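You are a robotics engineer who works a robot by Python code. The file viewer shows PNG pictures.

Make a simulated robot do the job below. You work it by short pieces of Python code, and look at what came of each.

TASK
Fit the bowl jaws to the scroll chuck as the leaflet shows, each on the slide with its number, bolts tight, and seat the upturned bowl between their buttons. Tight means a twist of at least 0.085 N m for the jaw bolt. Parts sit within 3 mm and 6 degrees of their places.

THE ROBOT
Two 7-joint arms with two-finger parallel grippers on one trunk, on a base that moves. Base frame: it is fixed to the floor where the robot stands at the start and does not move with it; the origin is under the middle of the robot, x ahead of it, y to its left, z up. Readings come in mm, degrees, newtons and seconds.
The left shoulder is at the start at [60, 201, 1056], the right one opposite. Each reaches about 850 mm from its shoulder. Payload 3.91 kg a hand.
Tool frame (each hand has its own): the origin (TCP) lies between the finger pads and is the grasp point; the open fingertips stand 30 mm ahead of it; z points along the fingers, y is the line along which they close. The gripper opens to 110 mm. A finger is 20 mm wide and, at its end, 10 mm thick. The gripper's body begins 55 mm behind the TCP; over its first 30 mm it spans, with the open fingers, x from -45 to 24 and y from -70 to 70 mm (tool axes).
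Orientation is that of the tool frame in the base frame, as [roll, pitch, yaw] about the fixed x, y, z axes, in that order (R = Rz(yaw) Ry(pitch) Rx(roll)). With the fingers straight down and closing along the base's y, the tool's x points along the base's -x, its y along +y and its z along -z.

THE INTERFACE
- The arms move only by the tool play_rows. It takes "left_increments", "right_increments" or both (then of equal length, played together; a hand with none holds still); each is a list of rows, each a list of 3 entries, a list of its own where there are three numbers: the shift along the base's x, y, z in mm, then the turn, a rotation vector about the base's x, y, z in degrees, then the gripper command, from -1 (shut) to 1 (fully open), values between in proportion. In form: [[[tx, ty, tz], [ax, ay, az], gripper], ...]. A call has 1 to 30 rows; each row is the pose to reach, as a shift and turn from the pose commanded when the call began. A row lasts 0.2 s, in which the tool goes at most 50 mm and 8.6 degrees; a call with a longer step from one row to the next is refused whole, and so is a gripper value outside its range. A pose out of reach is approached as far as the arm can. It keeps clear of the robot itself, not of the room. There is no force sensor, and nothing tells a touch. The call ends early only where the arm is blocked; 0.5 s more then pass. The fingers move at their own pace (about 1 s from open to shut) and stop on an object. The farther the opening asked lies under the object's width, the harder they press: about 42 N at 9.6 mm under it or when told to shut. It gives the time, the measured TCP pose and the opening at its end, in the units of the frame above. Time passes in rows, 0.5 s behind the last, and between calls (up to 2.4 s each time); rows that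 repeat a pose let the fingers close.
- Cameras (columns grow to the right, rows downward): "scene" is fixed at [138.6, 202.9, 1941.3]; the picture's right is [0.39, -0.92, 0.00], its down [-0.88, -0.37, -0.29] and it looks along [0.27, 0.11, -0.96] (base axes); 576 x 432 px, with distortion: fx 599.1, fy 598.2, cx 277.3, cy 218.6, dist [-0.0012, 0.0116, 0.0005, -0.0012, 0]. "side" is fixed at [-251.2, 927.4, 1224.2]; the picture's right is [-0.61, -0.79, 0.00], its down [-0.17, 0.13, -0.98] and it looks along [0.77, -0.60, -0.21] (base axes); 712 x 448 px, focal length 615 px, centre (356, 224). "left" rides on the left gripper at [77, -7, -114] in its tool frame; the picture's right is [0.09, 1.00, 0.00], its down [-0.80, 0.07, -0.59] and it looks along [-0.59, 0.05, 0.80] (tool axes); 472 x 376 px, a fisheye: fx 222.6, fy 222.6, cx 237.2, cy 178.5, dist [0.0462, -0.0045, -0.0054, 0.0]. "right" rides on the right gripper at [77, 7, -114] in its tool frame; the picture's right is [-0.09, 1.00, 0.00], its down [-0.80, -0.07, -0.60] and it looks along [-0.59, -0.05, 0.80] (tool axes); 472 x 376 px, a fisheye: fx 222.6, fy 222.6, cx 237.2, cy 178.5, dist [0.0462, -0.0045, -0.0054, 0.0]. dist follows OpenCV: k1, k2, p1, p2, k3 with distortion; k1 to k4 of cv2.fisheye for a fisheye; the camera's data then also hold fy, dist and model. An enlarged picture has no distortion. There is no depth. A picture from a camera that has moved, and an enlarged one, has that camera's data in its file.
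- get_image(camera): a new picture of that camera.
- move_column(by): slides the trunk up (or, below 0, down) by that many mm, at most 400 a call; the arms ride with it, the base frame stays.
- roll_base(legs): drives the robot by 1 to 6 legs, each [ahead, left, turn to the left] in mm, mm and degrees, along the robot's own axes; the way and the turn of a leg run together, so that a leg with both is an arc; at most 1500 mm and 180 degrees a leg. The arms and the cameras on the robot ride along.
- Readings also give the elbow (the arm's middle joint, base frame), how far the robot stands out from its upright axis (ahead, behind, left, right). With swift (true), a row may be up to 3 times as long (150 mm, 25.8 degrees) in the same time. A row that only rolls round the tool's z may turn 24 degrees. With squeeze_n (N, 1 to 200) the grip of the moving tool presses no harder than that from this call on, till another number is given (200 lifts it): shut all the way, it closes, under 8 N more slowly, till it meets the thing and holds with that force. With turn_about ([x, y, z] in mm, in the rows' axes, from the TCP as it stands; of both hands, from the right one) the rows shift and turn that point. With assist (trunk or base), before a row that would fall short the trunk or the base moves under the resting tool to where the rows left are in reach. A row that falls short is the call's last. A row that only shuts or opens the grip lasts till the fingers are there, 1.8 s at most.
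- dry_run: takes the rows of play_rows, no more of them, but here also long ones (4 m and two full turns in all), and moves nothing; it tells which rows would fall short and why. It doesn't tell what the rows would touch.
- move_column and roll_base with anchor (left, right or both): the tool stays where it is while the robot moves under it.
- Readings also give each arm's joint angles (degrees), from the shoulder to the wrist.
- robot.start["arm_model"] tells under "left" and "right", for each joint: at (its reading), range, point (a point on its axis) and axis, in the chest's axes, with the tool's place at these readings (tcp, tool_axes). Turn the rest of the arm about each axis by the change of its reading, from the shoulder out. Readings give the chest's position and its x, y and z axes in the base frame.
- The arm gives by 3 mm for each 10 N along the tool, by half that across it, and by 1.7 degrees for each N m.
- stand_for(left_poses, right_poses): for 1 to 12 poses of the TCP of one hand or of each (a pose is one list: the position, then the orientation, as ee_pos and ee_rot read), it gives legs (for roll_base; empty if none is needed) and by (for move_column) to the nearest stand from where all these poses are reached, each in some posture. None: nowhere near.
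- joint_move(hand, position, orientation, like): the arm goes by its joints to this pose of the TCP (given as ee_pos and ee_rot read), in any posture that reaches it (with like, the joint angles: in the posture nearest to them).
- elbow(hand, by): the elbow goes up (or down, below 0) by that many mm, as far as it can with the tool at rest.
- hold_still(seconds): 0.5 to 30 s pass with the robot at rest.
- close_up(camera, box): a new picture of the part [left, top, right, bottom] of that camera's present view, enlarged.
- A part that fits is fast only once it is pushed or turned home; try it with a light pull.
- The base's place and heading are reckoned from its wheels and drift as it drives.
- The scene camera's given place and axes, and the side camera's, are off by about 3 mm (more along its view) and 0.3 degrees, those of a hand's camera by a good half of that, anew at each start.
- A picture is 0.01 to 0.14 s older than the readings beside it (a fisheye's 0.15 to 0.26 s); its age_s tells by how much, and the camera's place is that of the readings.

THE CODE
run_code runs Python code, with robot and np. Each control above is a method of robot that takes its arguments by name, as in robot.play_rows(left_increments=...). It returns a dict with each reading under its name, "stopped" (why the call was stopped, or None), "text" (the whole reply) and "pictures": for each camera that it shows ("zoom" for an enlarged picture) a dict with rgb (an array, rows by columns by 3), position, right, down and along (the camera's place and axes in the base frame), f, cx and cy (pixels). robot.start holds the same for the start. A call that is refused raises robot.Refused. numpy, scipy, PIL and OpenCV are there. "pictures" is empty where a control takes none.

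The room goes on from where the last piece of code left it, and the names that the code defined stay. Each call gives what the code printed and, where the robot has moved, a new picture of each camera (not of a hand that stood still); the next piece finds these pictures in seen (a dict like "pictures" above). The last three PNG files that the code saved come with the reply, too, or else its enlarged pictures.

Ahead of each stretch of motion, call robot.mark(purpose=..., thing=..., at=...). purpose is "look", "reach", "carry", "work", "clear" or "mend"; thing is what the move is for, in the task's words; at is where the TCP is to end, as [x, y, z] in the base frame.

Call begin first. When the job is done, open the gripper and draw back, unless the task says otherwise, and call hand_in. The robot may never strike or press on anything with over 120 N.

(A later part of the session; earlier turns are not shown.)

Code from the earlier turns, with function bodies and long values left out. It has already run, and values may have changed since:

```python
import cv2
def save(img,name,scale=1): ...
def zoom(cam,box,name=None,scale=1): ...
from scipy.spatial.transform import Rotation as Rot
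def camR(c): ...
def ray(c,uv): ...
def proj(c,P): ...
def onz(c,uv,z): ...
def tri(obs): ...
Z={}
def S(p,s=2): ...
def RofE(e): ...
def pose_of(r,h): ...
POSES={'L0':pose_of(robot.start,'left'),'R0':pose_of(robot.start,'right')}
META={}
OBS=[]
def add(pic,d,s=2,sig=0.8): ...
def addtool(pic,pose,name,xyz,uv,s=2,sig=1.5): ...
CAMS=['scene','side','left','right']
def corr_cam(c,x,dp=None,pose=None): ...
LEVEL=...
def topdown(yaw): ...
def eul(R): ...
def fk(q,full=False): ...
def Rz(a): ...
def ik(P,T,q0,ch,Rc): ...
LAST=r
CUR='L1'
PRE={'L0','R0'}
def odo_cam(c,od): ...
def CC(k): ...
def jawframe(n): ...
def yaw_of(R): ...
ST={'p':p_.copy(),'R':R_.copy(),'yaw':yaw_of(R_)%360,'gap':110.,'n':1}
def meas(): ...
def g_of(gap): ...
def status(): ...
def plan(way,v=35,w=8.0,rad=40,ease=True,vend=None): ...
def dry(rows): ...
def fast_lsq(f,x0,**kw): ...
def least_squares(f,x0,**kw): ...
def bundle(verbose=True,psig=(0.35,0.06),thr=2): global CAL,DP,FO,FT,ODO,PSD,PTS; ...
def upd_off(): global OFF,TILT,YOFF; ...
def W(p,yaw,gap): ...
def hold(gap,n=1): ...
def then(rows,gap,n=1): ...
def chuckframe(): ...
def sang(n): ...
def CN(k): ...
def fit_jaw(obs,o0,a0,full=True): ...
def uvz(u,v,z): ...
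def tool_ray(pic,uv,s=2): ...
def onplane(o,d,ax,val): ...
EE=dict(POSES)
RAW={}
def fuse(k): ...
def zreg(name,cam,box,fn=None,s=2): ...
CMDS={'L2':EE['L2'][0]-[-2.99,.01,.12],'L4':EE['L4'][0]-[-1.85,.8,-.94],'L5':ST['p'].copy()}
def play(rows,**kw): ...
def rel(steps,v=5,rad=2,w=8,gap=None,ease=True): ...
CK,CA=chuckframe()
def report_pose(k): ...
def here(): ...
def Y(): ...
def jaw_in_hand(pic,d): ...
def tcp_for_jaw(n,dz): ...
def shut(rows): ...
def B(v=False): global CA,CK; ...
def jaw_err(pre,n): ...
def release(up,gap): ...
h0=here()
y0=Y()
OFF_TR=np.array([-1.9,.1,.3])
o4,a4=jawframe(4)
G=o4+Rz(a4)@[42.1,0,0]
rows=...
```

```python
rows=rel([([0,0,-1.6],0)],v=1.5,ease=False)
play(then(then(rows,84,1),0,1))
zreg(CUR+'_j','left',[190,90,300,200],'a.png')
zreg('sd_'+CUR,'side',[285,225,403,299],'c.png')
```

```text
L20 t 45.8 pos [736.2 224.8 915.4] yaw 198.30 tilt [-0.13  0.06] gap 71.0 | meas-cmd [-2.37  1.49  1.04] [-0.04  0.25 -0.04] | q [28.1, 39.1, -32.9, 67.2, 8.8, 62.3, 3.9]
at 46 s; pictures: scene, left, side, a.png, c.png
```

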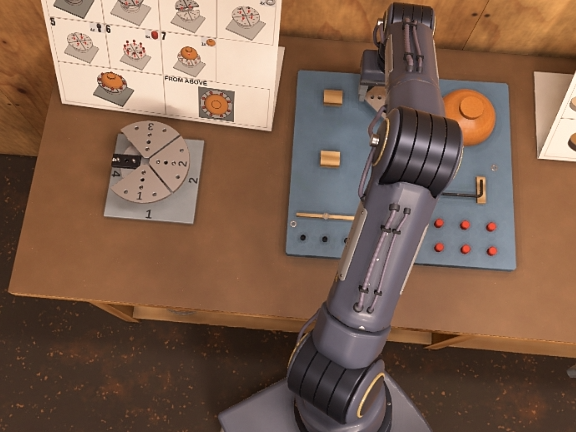

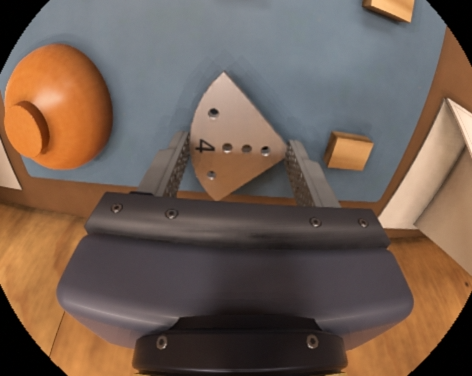

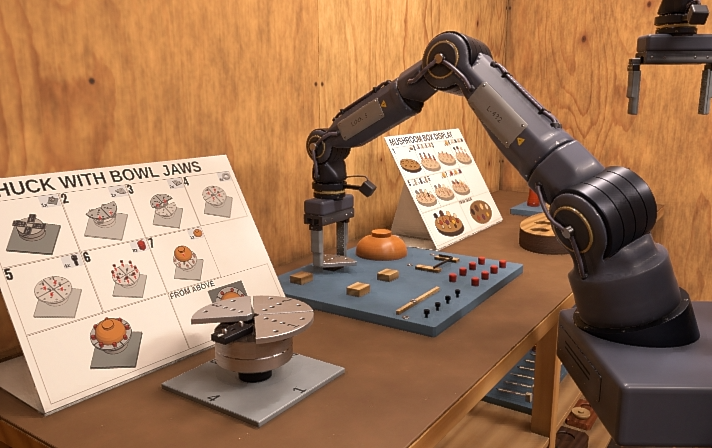

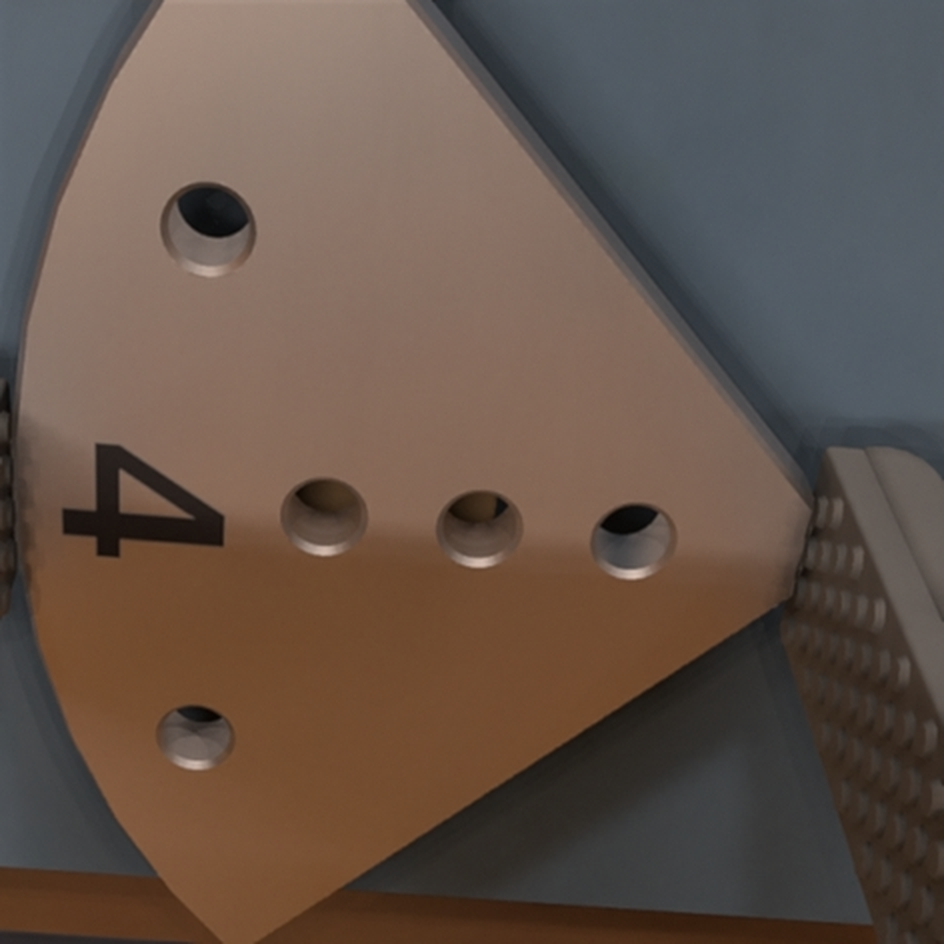

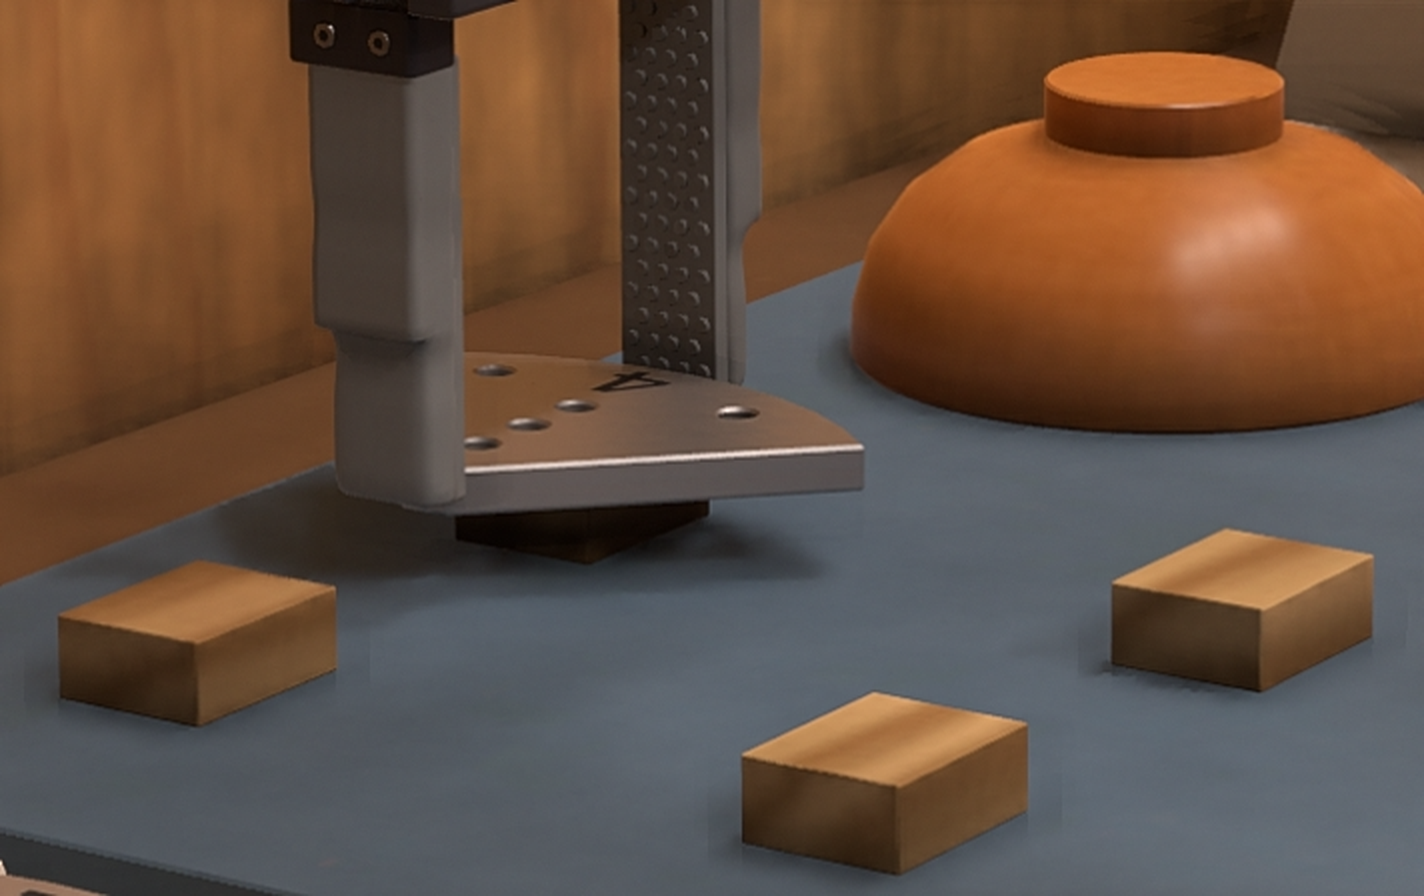

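```python
JH,JA=jaw_in_hand('L20_j',{'i':(633,541),'h':(479,529),'o':(324,517),'a':(195,738),'b':(208,229)})
h0=here();y0=Y();OFF=np.array([-2.5,.7,1.2])
def tcp_for_jaw(n,dz):
    yw=sang(n)-JA; yw=(yw-60)%360+60
    return CK+[0,0,7.9+dz]-topdown(yw)@JH,yw
P,yw=tcp_for_jaw(4,11);print(P,yw)
robot.mark(purpose="carry",thing="bowl jaw 4",at=(P-[0,0,6]).tolist())
rows=shut(plan([W(h0+[-3,0,70],y0,0),W(uvz(610,150,1025),280,0),W(P+[0,0,45],yw,0),W(P,yw,0)],v=40,rad=45))
dry(rows)
play(then(rows,0,1))
zreg(CUR+'_j','left',[190,60,365,200],'a.png')
zreg('sd_'+CUR,'side',[185,285,303,359],'c.png')
```

```text
jaw origin in tool [ 1.   41.83 25.69] angle 89.91119531302475 tilt [ 0.02 -0.26] err 0.2577355409203642
[413.83 609.7  978.33] 377.6099046422682
27 every row is in reach
L21 t 51.5 pos [413.7 610.1 977.5] yaw 377.50 tilt [0.07 0.13] gap 71.0 | meas-cmd [-2.63  1.1   0.37] [ 0.03  0.05 -0.06] | q [71.8, 36.1, -67.1, 70.5, 46.7, 78.2, 104.5]
at 52 s; pictures: scene, left, side, a.png, c.png
```

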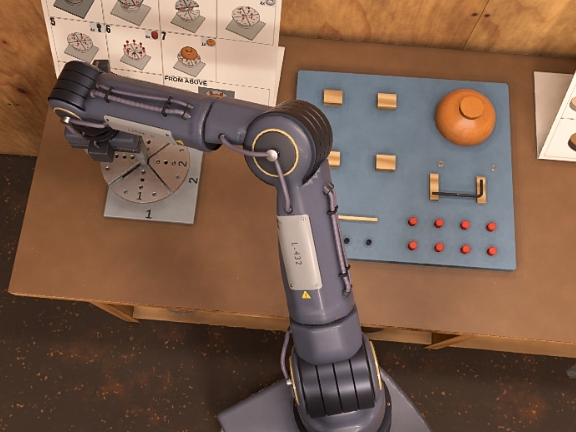

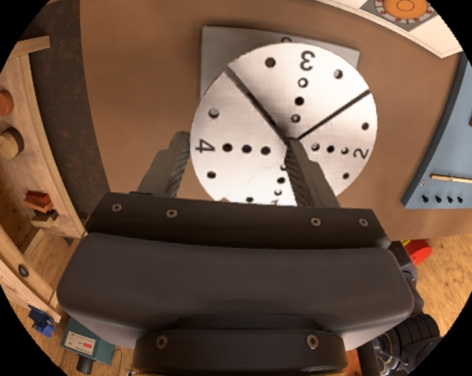

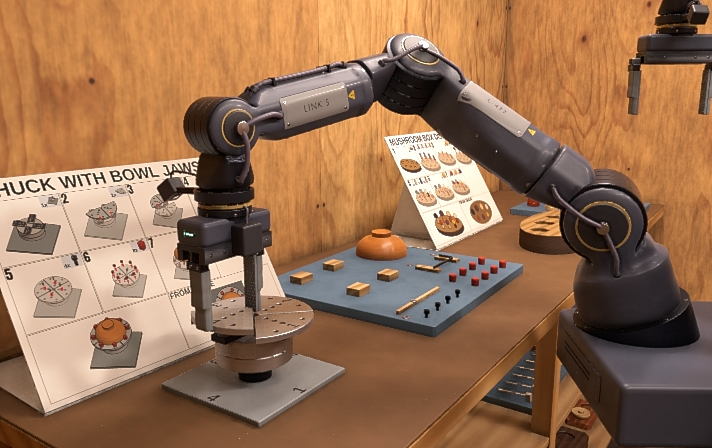

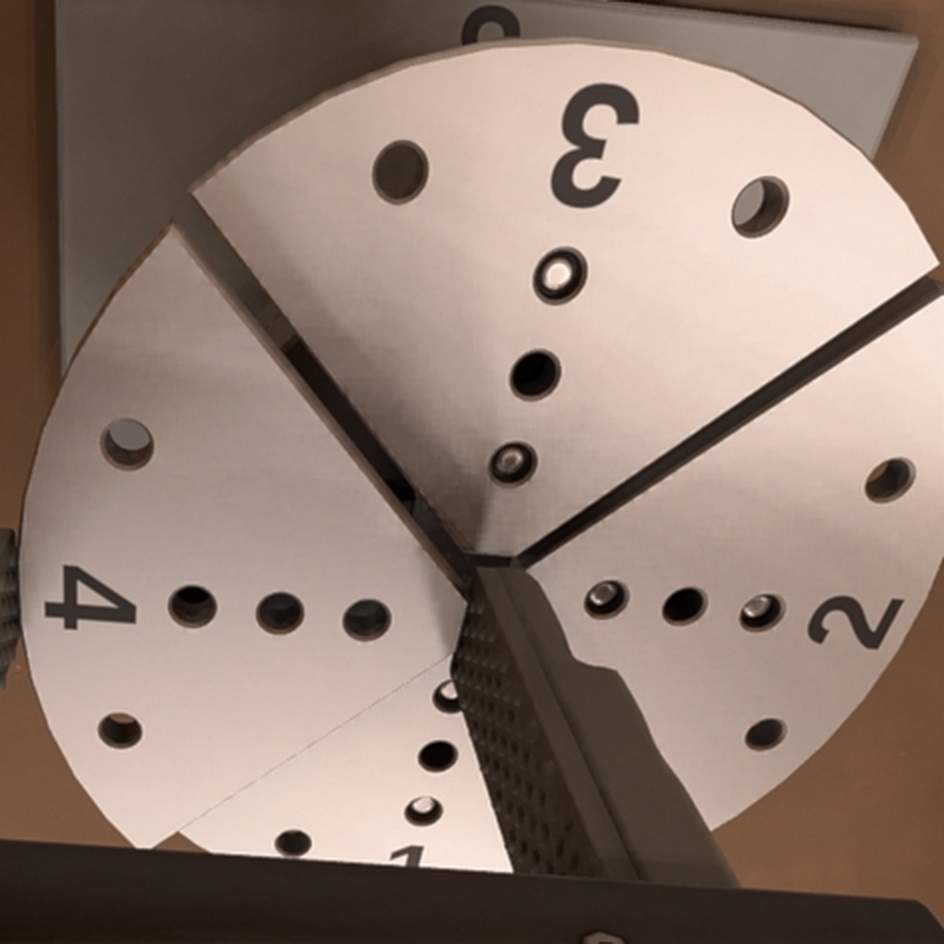

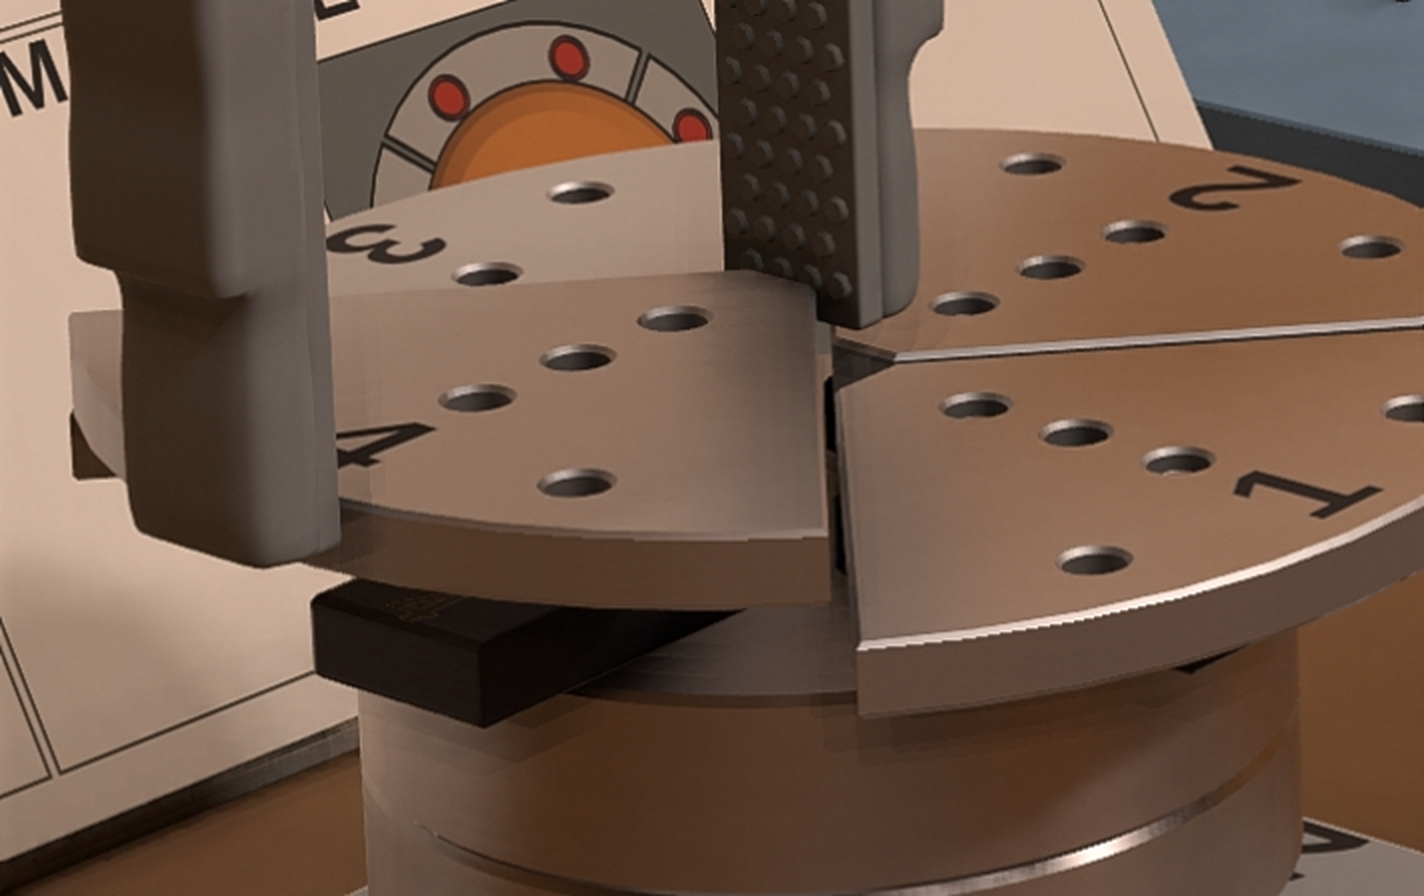

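```python
add('L21_j',{'J3i':(513,463),'J3h':(535,375),'J3o':(560,275),'J3a':(400,172),'J3b':(760,206),'J2i':(606,599),'J2h':(685,605),'J2o':(762,611),'J2a':(890,479),'J2b':(766,734),'J1h':(438,755),'J1o':(423,811),'J1b':(293,843),'A21i':(367,620),'A21h':(280,613),'A21o':(193,606),'A21a':(120,730),'A21b':(127,443)},sig=.7)
add('sd_L21',{'A21i':(675,318),'A21h':(577,357),'A21o':(477,397),'A21a':(577,482)},sig=.6)
addtool('sd_L21','L21','c',(-1,1,35.5),(860,329),sig=1.5)
B(True);e=jaw_err('A21',4);report_pose('L21')
p=POSES['L21'][0]+DP['L21'][:3];print('fingertip over slide',p[2]-30-CK[2])
```

```text
cost 137.41424725853608 1057
scene [ 2.42 -1.58  8.12  0.47 -0.11  0.04] [1.88 1.68 0.97 0.09 0.1  0.07]
side [-1.95  1.34 -0.76 -0.1  -0.08 -0.16] [1.3  0.7  1.11 0.03 0.07 0.04]
left [-0.86  0.25 -3.03 -0.03  0.   -0.03] [0.25 0.31 0.4  0.07 0.06 0.05]
right [ 1.72  0.34  2.07  0.04  0.05 -0.12] [1.18 1.26 1.1  0.13 0.12 0.1 ]
  L0 [-0.51 -0.31 -0.27  0.02  0.07  0.01 -0.08  0.13]
  L1 [ 0.22 -0.14 -0.55 -0.04  0.05  0.01  0.   -0.  ]
  L10 [ 0.61 -0.13  0.44  0.06 -0.01  0.   -0.   -0.  ]
  L11 [ 0.09  0.09  0.79  0.02 -0.03  0.    0.   -0.  ]
  L13 [-0.71  0.32 -0.79 -0.09 -0.06  0.02 -0.    0.  ]
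  L15 [ 0.06  0.82 -0.77  0.01  0.   -0.05  0.   -0.  ]
  L17 [-0.13 -0.09 -1.11 -0.01 -0.01 -0.05  0.    0.  ]
  L18 [-0.24  0.06 -1.06  0.   -0.02 -0.03  0.   -0.  ]
  L19 [ 0.69 -0.46  0.88  0.   -0.01  0.01 -0.92  0.04]
  L2 [ 0.73  0.44 -0.    0.02 -0.02  0.08 -0.25  0.03]
  L21 [-0.71 -0.34  3.91 -0.17 -0.01 -0.18 -0.45 -0.02]
  L5 [-0.32  0.23  0.84  0.08  0.02  0.07 -0.21 -0.01]
  L6 [-0.22 -1.1   0.26 -0.01 -0.01 -0.05 -0.    0.  ]
  L8 [-0.03  0.15 -0.25 -0.    0.    0.01  0.    0.  ]
  R0 [ 0.35  0.29  0.17 -0.   -0.01 -0.03  0.03 -0.02]
FT [ 9.8   1.02 29.98] ODO [ 0.25  0.2  -0.31] [0.8  0.91 0.07]
  big L2_j ('T', 'L2', 'c', (-1, 1, 42.3)) [-1.34 -2.32]
  big sd_L21 ('T', 'L21', 'c', (-1, 1, 35.5)) [-1.08 -7.28]
A21 offset at bolt hole, yaw [-0.23  0.73 19.82 -0.14] z [19.72 19.79 19.83 19.95]
L21 true [413.94 609.37 981.08] true-cmd [-2.39  0.37  3.95] true-ee [ 0.24 -0.73  3.58]
fingertip over slide 17.161845909545264
at 52 s; pictures: none, as the robot has not moved
```

```python
r=robot.get_image(camera='left');print(r['text'])
z1=zoom('left',[190,60,365,200],'a.png',2);z2=zoom('side',[185,285,303,359],'c.png',2)
print(z1['age_s'],z1['position'],RAW['L21_j']['position'])
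def shift(a,b,box):
    A=cv2.cvtColor(np.asarray(a,np.uint8),cv2.COLOR_RGB2GRAY).astype(np.float32);B_=cv2.cvtColor(np.asarray(b,np.uint8),cv2.COLOR_RGB2GRAY).astype(np.float32)
    x0,y0,x1,y1=box;return cv2.phaseCorrelate(A[y0:y1,x0:x1],B_[y0:y1,x0:x1])
print(shift(Z['L21_j']['rgb'],z1['rgb'],(180,60,420,260)),shift(Z['sd_L21']['rgb'],z2['rgb'],(200,150,380,260)))
```

```text
taken
0.209 [ 486.8  638.9 1091. ] [ 486.8  638.9 1091. ]
((0.0014762943121979788, -0.001336739710296797), 0.9946610151926677) ((0.006170450545070594, -0.0064705685731283324), 0.9877180738802309)
at 52 s; pictures: a.png, c.png
```

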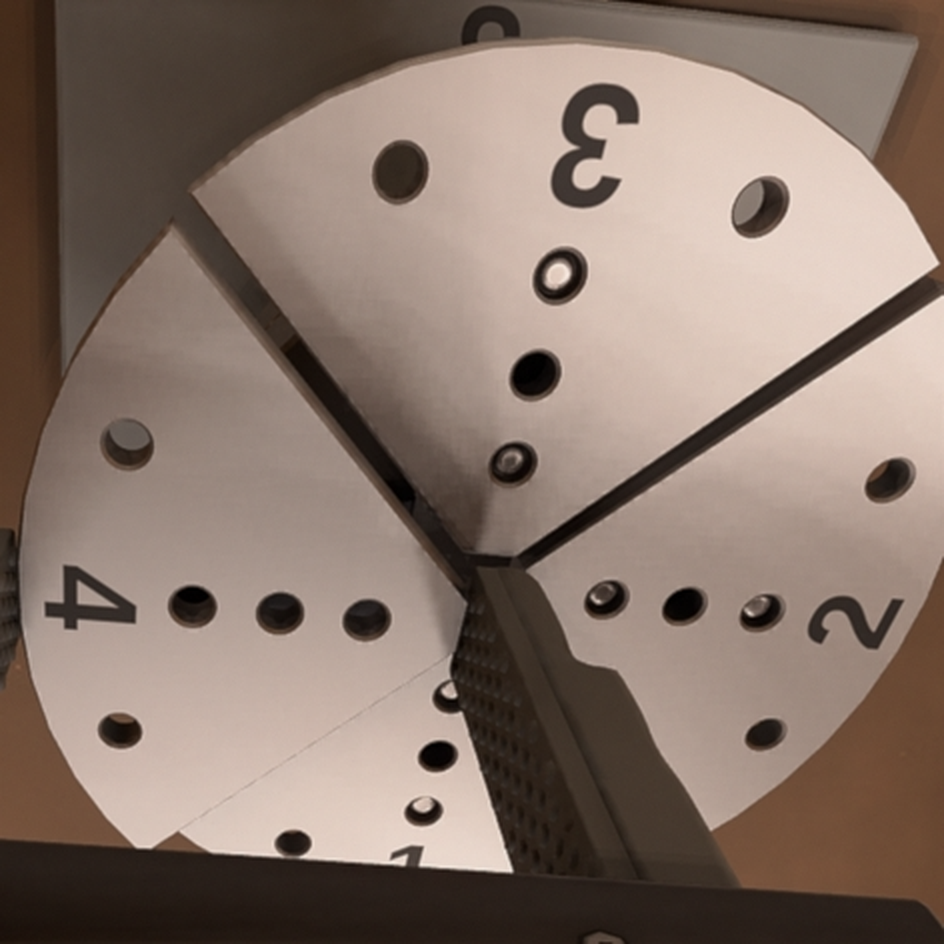

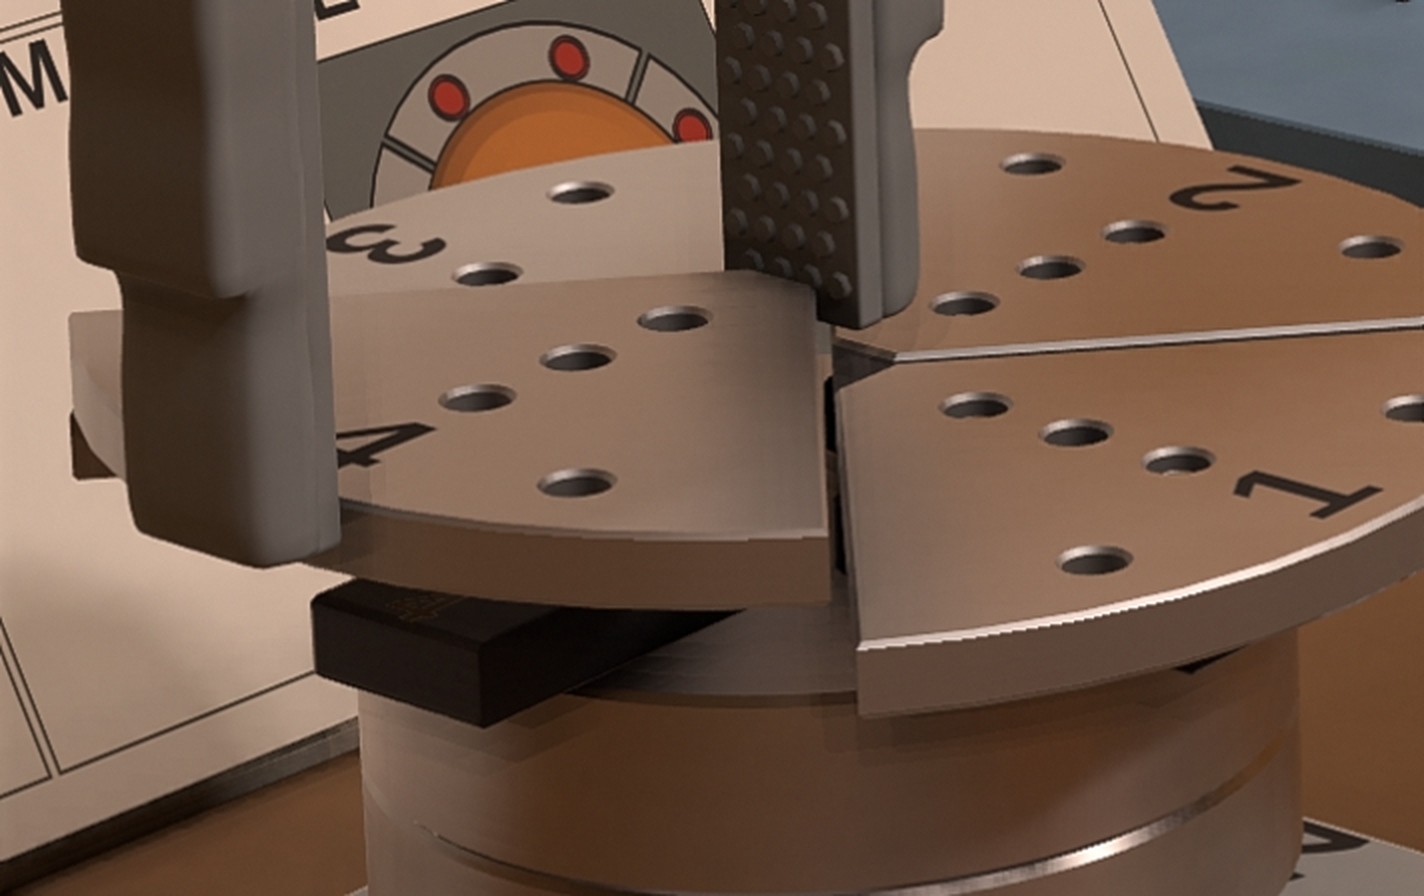

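```python
def settle(t=0.5):
    global LAST,CUR
    LAST=robot.hold_still(seconds=t);ST['n']+=1;CUR='L%d'%ST['n'];POSES[CUR]=meas();EE[CUR]=POSES[CUR];CMDS[CUR]=ST['p'].copy();status()
settle()
z1=zreg(CUR+'_j','left',[190,60,365,200],'a.png')
z2=zreg('sd_'+CUR,'side',[185,285,303,359],'c.png')
print(shift(Z['L21_j']['rgb'],z1['rgb'],(180,60,420,260)),shift(Z['sd_L21']['rgb'],z2['rgb'],(200,150,380,260)))
```

```text
L22 t 52.0 pos [413.4 610.2 977.8] yaw 377.50 tilt [0.07 0.13] gap 71.0 | meas-cmd [-2.93  1.2   0.67] [ 0.03  0.05 -0.06] | q [71.9, 36.0, -67.1, 70.5, 46.6, 78.2, 104.5]
((4.038249849138879, 0.71593898357591), 0.5310439815521241) ((0.2875876828026236, 4.635338234180367), 0.8131744902222244)
at 52 s; pictures: scene, side, a.png, c.png
```

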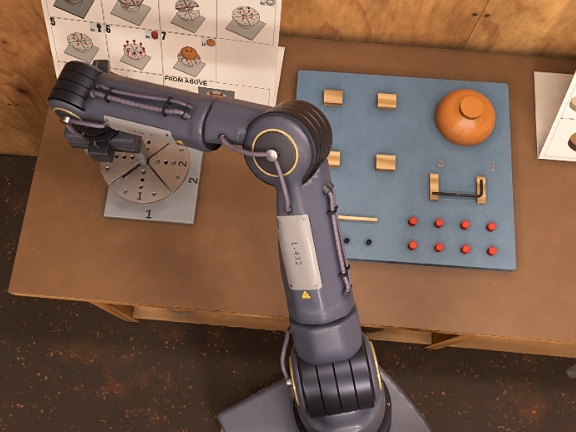

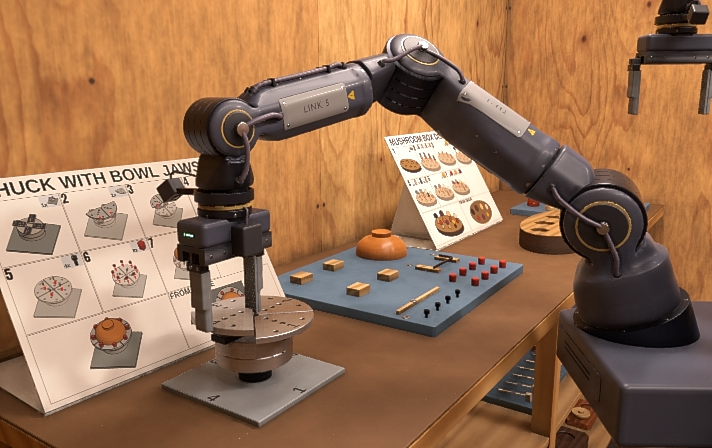

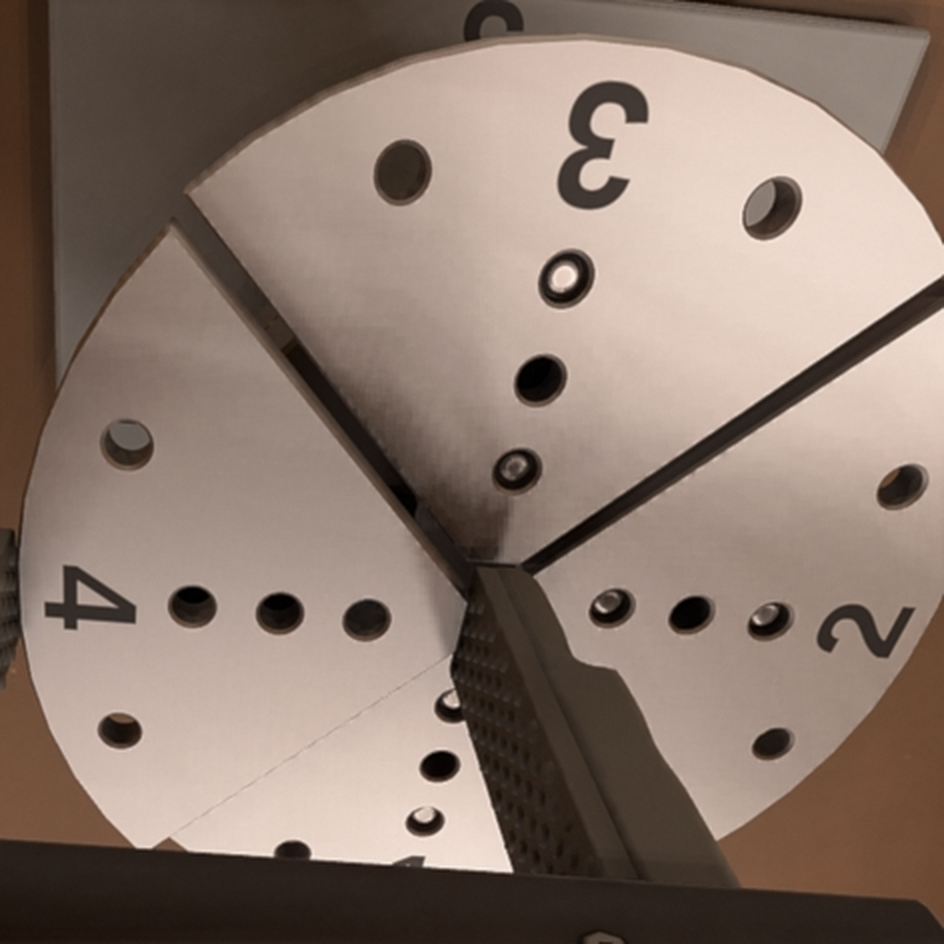

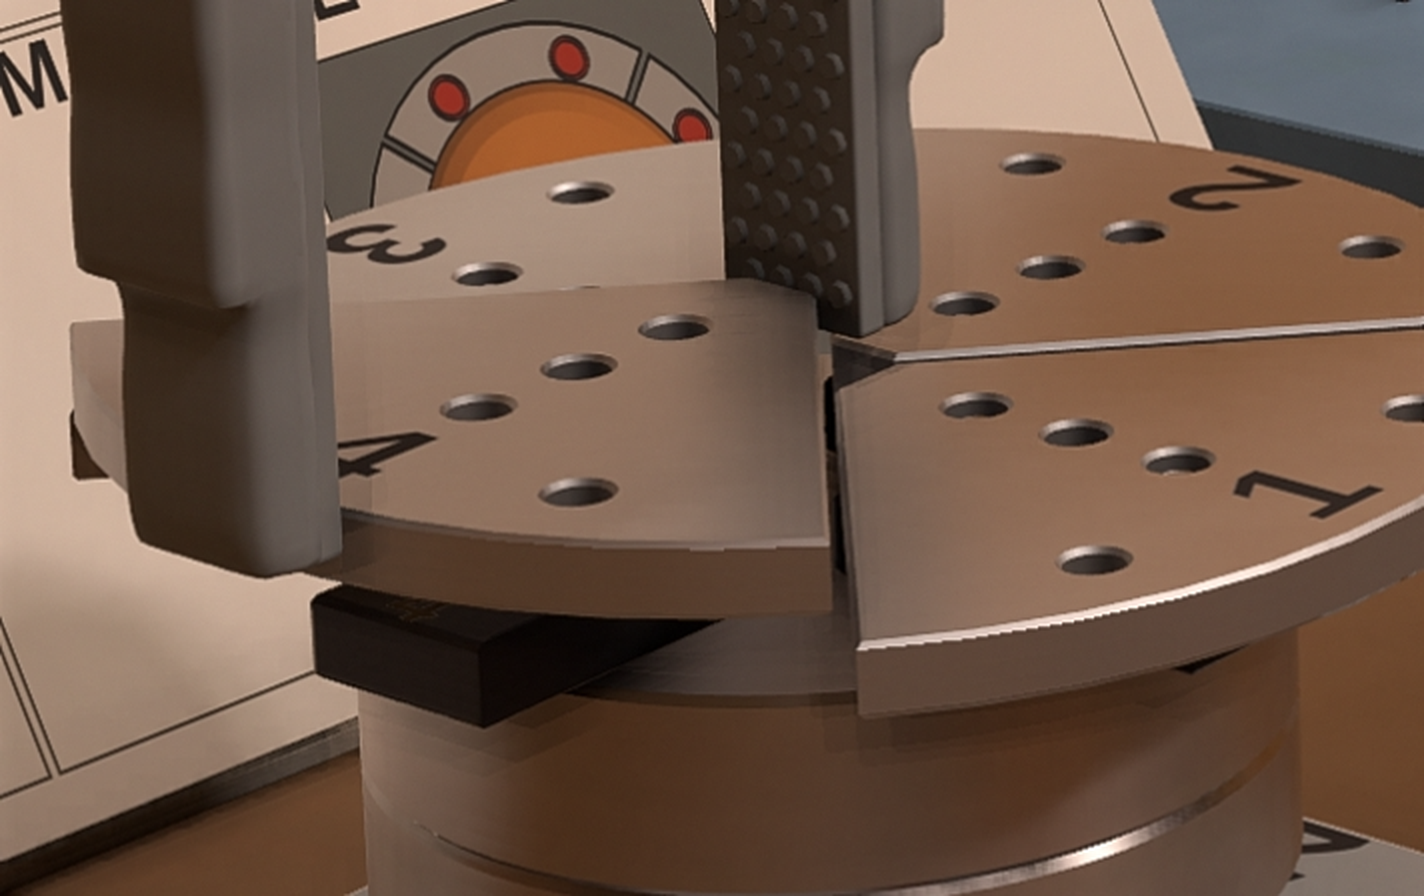

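```python
STALE={'L2','L5','L8','L10','L13','L15','L19','L21'}
def keep(o):
    if isinstance(o[1],str): return not any(o[1].startswith(a) and len(o[1])==len(a)+1 for a in ['A5','A10','A15','A21'])
    return not (o[0].startswith('sd_') and o[1][1] in STALE)
OBS[:]=[o for o in OBS if keep(o)]
src=open('/dev/null')
def bundle(verbose=True,psig=(0.6,0.08),thr=2):
    global CAL,PTS,DP,FT,ODO,PSD,FO
    names=sorted({o[1] for o in OBS if isinstance(o[1],str)})
    mm={}
    for o in OBS:
        if isinstance(o[1],str): mm.setdefault(o[1],set()).add(META[o[0]])
    names=[n for n in names if len(mm[n])>1]; ns=set(names)
    ob=[o for o in OBS if not isinstance(o[1],str) or o[1] in ns]
    pk=sorted({META[o[0]][1] for o in ob if META[o[0]][1]}|{o[1][1] for o in ob if not isinstance(o[1],str)})
    x0=np.concatenate([np.concatenate([CAL[c] for c in CAMS]),np.concatenate([np.r_[DP.get(k,np.zeros(6)),0,0] for k in pk]),[10,1,30],ODO]+[PTS[n] if n in PTS else tri([(CN(o[0]),o[2]) for o in ob if o[1]==n])[0] for n in names])
    i1=24+8*len(pk); ni={n:i for i,n in enumerate(names)}
    bypic={}
    for o in ob: bypic.setdefault(o[0],[]).append(o)
    pri=np.concatenate([[psig[0]]*2+[2.5 if k in STALE else psig[0]]+[psig[1]]*3+[.3 if k in PRE else .7,.3] for k in pk])
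    def res(x,det=False):
        out=[];dd=[]
        P=x[i1+6:].reshape(-1,3); dq=dict(zip(pk,x[24:i1].reshape(-1,8))); dps={k:v[:6] for k,v in dq.items()}; ft=x[i1:i1+3]; od=x[i1+3:i1+6]
        for pic,os_ in bypic.items():
            cam,ps=META[pic]; i=CAMS.index(cam)
            c=corr_cam(Z[pic],x[6*i:6*i+6],dps.get(ps),POSES.get(ps))
            if ps is None or ps in PRE: c=odo_cam(c,od)
            X=[]
            for o in os_:
                if isinstance(o[1],str): X.append(P[ni[o[1]]])
                else:
                    _,pp,nm,q=o[1]; p,R=POSES[pp]; d=dq[pp]
                    loc=np.array([q[0]*ft[0],q[1]*(q[2]+ft[1]+d[7])+d[6],ft[2]])
                    w=p+d[:3]+Rot.from_rotvec(np.radians(d[3:6])).as_matrix()@R@loc
                    if pp in PRE: w=Rz(od[2])@w+[od[0],od[1],0]
                    X.append(w)
            e=np.atleast_2d(proj(c,X))-np.array([o[2] for o in os_])
            out.append((e/np.array([o[3] for o in os_])[:,None]).ravel())
            if det: dd+= [(pic,o[1],ee) for o,ee in zip(os_,e)]
        if det: return dd
        out.append(x[:24]/np.array([3,3,5,.3,.3,.3]*2+[1.8,1.8,2.5,.18,.18,.18]*2))
        out.append(x[24:i1]/pri)
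        out.append((ft-[10,0,30])/[.7,.7,.4]); out.append(od/[3,3,.6])
        for grp in LEVEL:
            g=[P[ni[n]][2] for n in grp if n in ni]
            if g: out.append((np.array(g)-np.mean(g))/0.15)
        return np.concatenate(out)
    s=least_squares(res,x0,loss='soft_l1',f_scale=2,max_nfev=25)
    x=s.x; CAL={c:x[6*i:6*i+6] for i,c in enumerate(CAMS)}; PTS={n:x[i1+6:].reshape(-1,3)[i] for n,i in ni.items()}; dq=dict(zip(pk,x[24:i1].reshape(-1,8)));DP={k:v[:6] for k,v in dq.items()};FO={k:v[6:] for k,v in dq.items()}; FT=x[i1:i1+3]; ODO=x[i1+3:i1+6]
    cov=np.linalg.inv(s.jac.T@s.jac); sd=np.sqrt(np.diag(cov))
    PSD={n:sd[i1+6:].reshape(-1,3)[i] for n,i in ni.items()}
    if verbose:
        print('cost',s.cost,len(s.fun))
        for i,c in enumerate(CAMS): print(c,CAL[c],sd[6*i:6*i+6])
        for k in pk: print(' ',k,dq[k])
        print('FT',FT,'ODO',ODO,sd[i1+3:i1+6])
    for pic,n,e in res(x,True):
        if np.linalg.norm(e)>thr: print('  big',pic,n,e)
add('L22_j',{'J3i':(518,470),'J3h':(540,379),'J3o':(566,278),'J3a':(402,172),'J3b':(772,208),'J2i':(611,607),'J2h':(691,614),'J2o':(770,620),'J2a':(902,486),'J2b':(773,743),'J1h':(440,765),'J1o':(425,821),'A22i':(367,620),'A22h':(280,613),'A22o':(193,606),'A22a':(120,730),'A22b':(127,443)},sig=.7)
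add('sd_L22',{'A22i':(676,327),'A22h':(579,366),'A22o':(478,407),'A22a':(578,492)},sig=.6)
addtool('sd_L22','L22','c',(-1,1,35.5),(861,338),sig=1.)
addtool('sd_L18','L18','c',(-1,-1,38),(140,371),sig=1.);addtool('sd_L18','L18','c',(1,-1,38),(268,327),sig=1.)
B(True);e=jaw_err('A22',4)
for k in ['L6','L11','L17','L18','L22']: report_pose(k)
p=POSES['L22'][0]+DP['L22'][:3];print('fingertip over slide',p[2]-30-CK[2],CK)
```

```text
cost 95.18349920415521 1029
scene [ 2.74 -1.22  7.89  0.44 -0.1   0.05] [1.9  1.68 0.96 0.09 0.1  0.07]
side [-1.83  1.4  -1.08 -0.1  -0.07 -0.16] [1.3  0.7  1.11 0.03 0.07 0.04]
left [-0.75  0.21 -2.76 -0.04  0.04 -0.01] [0.24 0.31 0.4  0.07 0.06 0.05]
right [ 1.57  0.43  2.12  0.05  0.05 -0.12] [1.17 1.26 1.1  0.13 0.12 0.1 ]
  L0 [-0.52 -0.28 -0.19  0.06  0.04  0.   -0.11  0.17]
  L1 [ 0.17 -0.1  -0.31 -0.01  0.02  0.02  0.   -0.  ]
  L10 [ 0.48 -0.08  0.9   0.03 -0.01  0.04 -0.   -0.  ]
  L11 [-0.04  0.12  0.98  0.03 -0.03  0.01 -0.   -0.  ]
  L13 [-0.71  0.25 -0.8  -0.07 -0.04  0.03 -0.   -0.  ]
  L15 [ 0.37  0.78 -0.31 -0.01 -0.   -0.02 -0.   -0.  ]
  L17 [ 0.02 -0.13 -0.92 -0.01  0.   -0.04 -0.    0.  ]
  L18 [-0.13  0.04 -1.01  0.01  0.01 -0.02  0.34 -0.06]
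  L19 [ 0.37 -0.64  1.85 -0.01 -0.    0.01  0.   -0.  ]
  L2 [ 0.87  0.55 -0.04  0.   -0.02  0.05 -0.09  0.08]
  L21 [-0.55 -0.19  4.81  0.   -0.01 -0.07  0.   -0.  ]
  L22 [-0.53 -0.63  0.77 -0.04  0.   -0.05 -0.18 -0.03]
  L5 [-0.11  0.62  0.4   0.01 -0.01 -0.01 -0.01 -0.  ]
  L6 [-0.23 -0.79  0.33 -0.   -0.01 -0.04 -0.    0.  ]
  L8 [ 0.05  0.17 -0.46 -0.    0.    0.01  0.   -0.  ]
  R0 [ 0.36  0.29  0.11 -0.   -0.01 -0.03  0.03 -0.01]
FT [ 9.72  0.89 29.97] ODO [-0.08  0.37 -0.32] [0.8  0.91 0.07]
  big L2_j ('T', 'L2', 'c', (-1, 1, 42.3)) [-0.72 -2.34]
A22 offset at bolt hole, yaw [-0.65  0.37 18.59 -0.18] z [18.56 18.61 18.57 18.61]
L6 true [387.49 557.54 967.01] true-cmd [-2.03  0.43  3.36] true-ee [ 0.29 -0.26  0.41]
L11 true [445.52 532.05 966.6 ] true-cmd [-2.28  0.92  4.84] true-ee [0.12 0.15 1.  ]
L17 true [466.16 587.09 972.03] true-cmd [-2.47  0.64  0.54] true-ee [-0.04 -0.31 -1.77]
L18 true [466.19 587.36 972.21] true-cmd [-2.44  0.91  0.71] true-ee [-0.21 -0.14 -1.89]
L22 true [413.84 609.21 978.23] true-cmd [-2.49  0.21  1.09] true-ee [ 0.44 -0.99  0.43]
fingertip over slide 14.588238069049908 [427.53 570.32 933.64]
at 52 s; pictures: none, as the robot has not moved
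```

```python
d=Rz(sang(4))@[0.7,-0.35,0]
rows=rel([(d+[0,0,-2.5],0.15),(d+[0,0,-5.6],0.15)],v=1.6)
play(then(rows,0,2))
z1=zreg(CUR+'_j','left',[190,60,365,200],'a.png')
z2=zreg('sd_'+CUR,'side',[185,285,303,359],'c.png')
```

```text
L23 t 53.9 pos [413.5 610.4 972.1] yaw 377.90 tilt [0.1  0.03] gap 71.0 | meas-cmd [-2.95  0.63  0.57] [-0.07  0.02  0.19] | q [72.2, 36.6, -66.8, 70.5, 47.1, 77.7, 104.8]
at 54 s; pictures: scene, left, side, a.png, c.png
```

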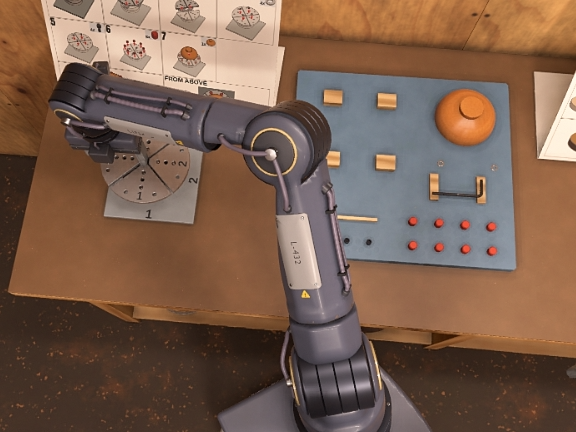

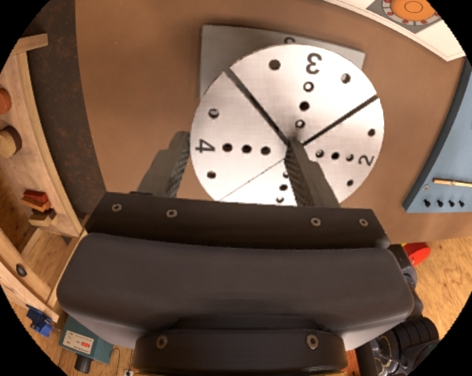

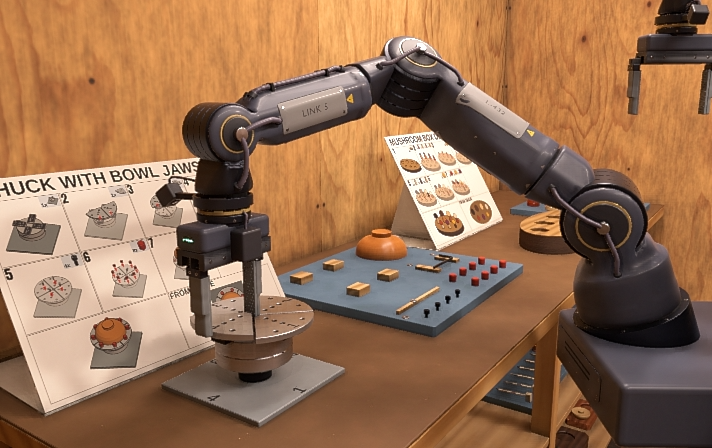

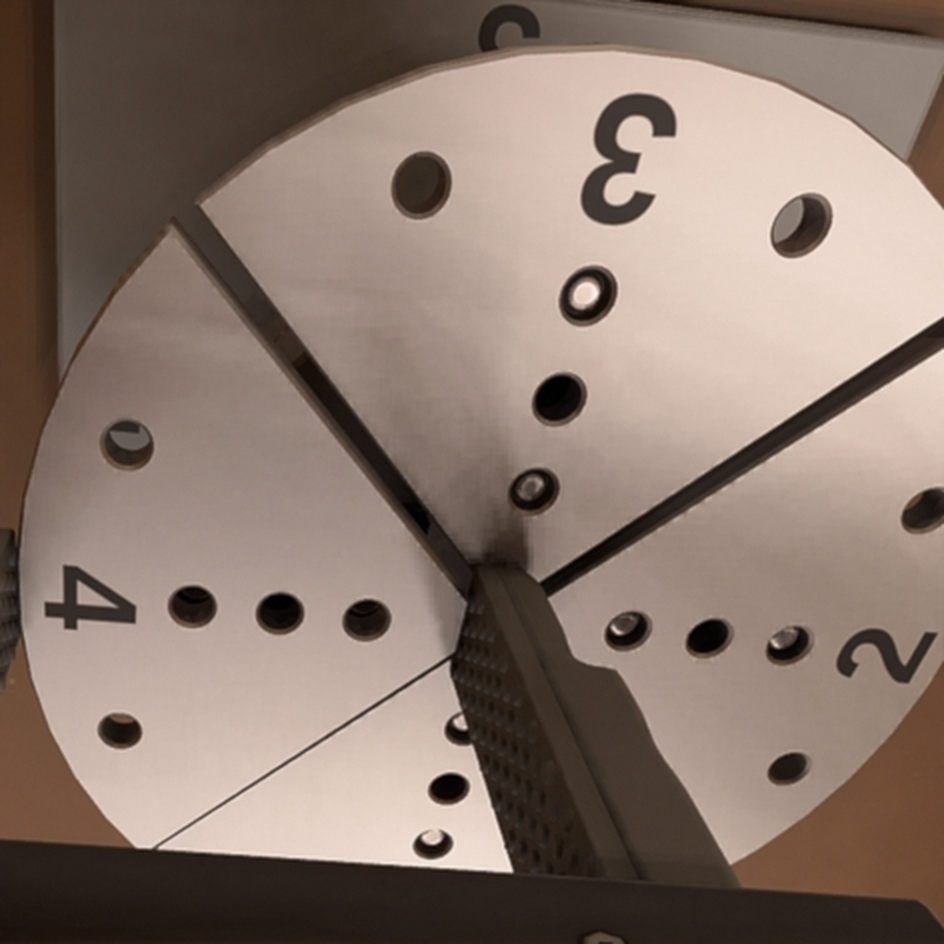

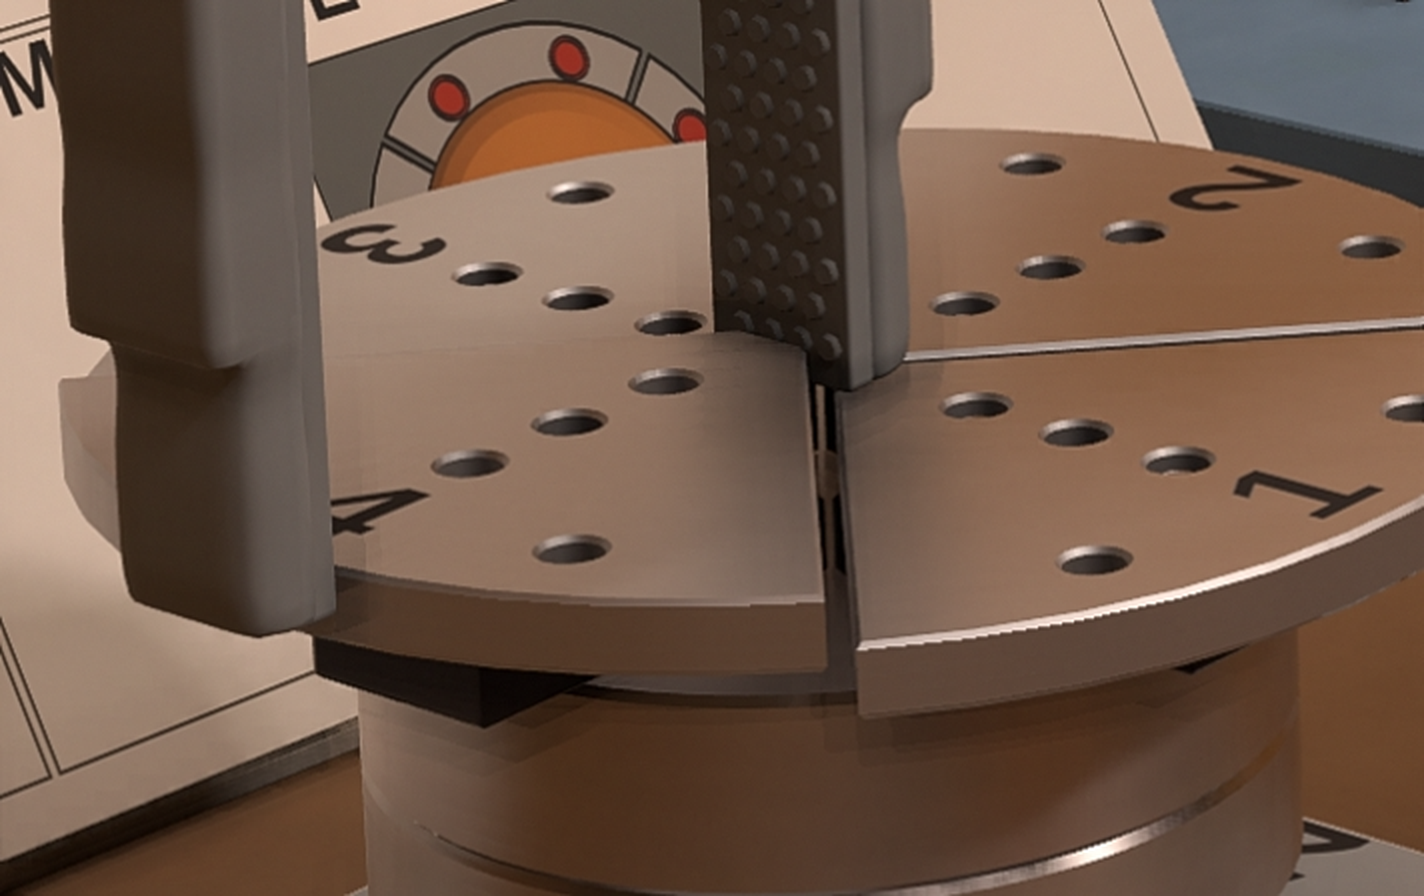

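```python
add('L23_j',{'J3i':(534,491),'J3h':(560,398),'J3o':(588,295),'J3a':(421,185),'J3b':(801,225),'J2i':(629,630),'J2h':(710,637),'J2o':(789,643),'J2b':(788,768),'J1h':(449,788),'J1o':(433,844),'A23i':(367,620),'A23h':(280,613),'A23o':(193,606),'A23a':(120,730),'A23b':(127,443)},sig=.7)
add('sd_L23',{'A23i':(666,381),'A23h':(569,421),'A23o':(469,463),'A23a':(572,549),'J3i':(671,323)},sig=.6)
B();e=jaw_err('A23',4);report_pose('L23')
if np.hypot(*e[:2])<0.7:
    play(hold(76,1))
    z1=zreg(CUR+'_j','left',[190,60,365,200],'a.png')
    z2=zreg('sd_'+CUR,'side',[185,285,303,359],'c.png')
```

```text
big L2_j ('T', 'L2', 'c', (-1, 1, 42.3)) [-0.72 -2.35]
A23 offset at bolt hole, yaw [ 0.61 -0.12 12.89  0.38] z [12.85 12.91 12.88 12.93]
L23 true [413.94 610.62 972.46] true-cmd [-2.51  0.85  0.93] true-ee [0.44 0.22 0.36]
L24 t 54.9 pos [413.6 610.6 972.3] yaw 377.90 tilt [0.1  0.03] gap 76.1 | meas-cmd [-2.85  0.83  0.77] [-0.07  0.02  0.19] | q [72.2, 36.7, -66.8, 70.4, 47.0, 77.8, 104.8]
at 55 s; pictures: scene, left, side, a.png, c.png
```

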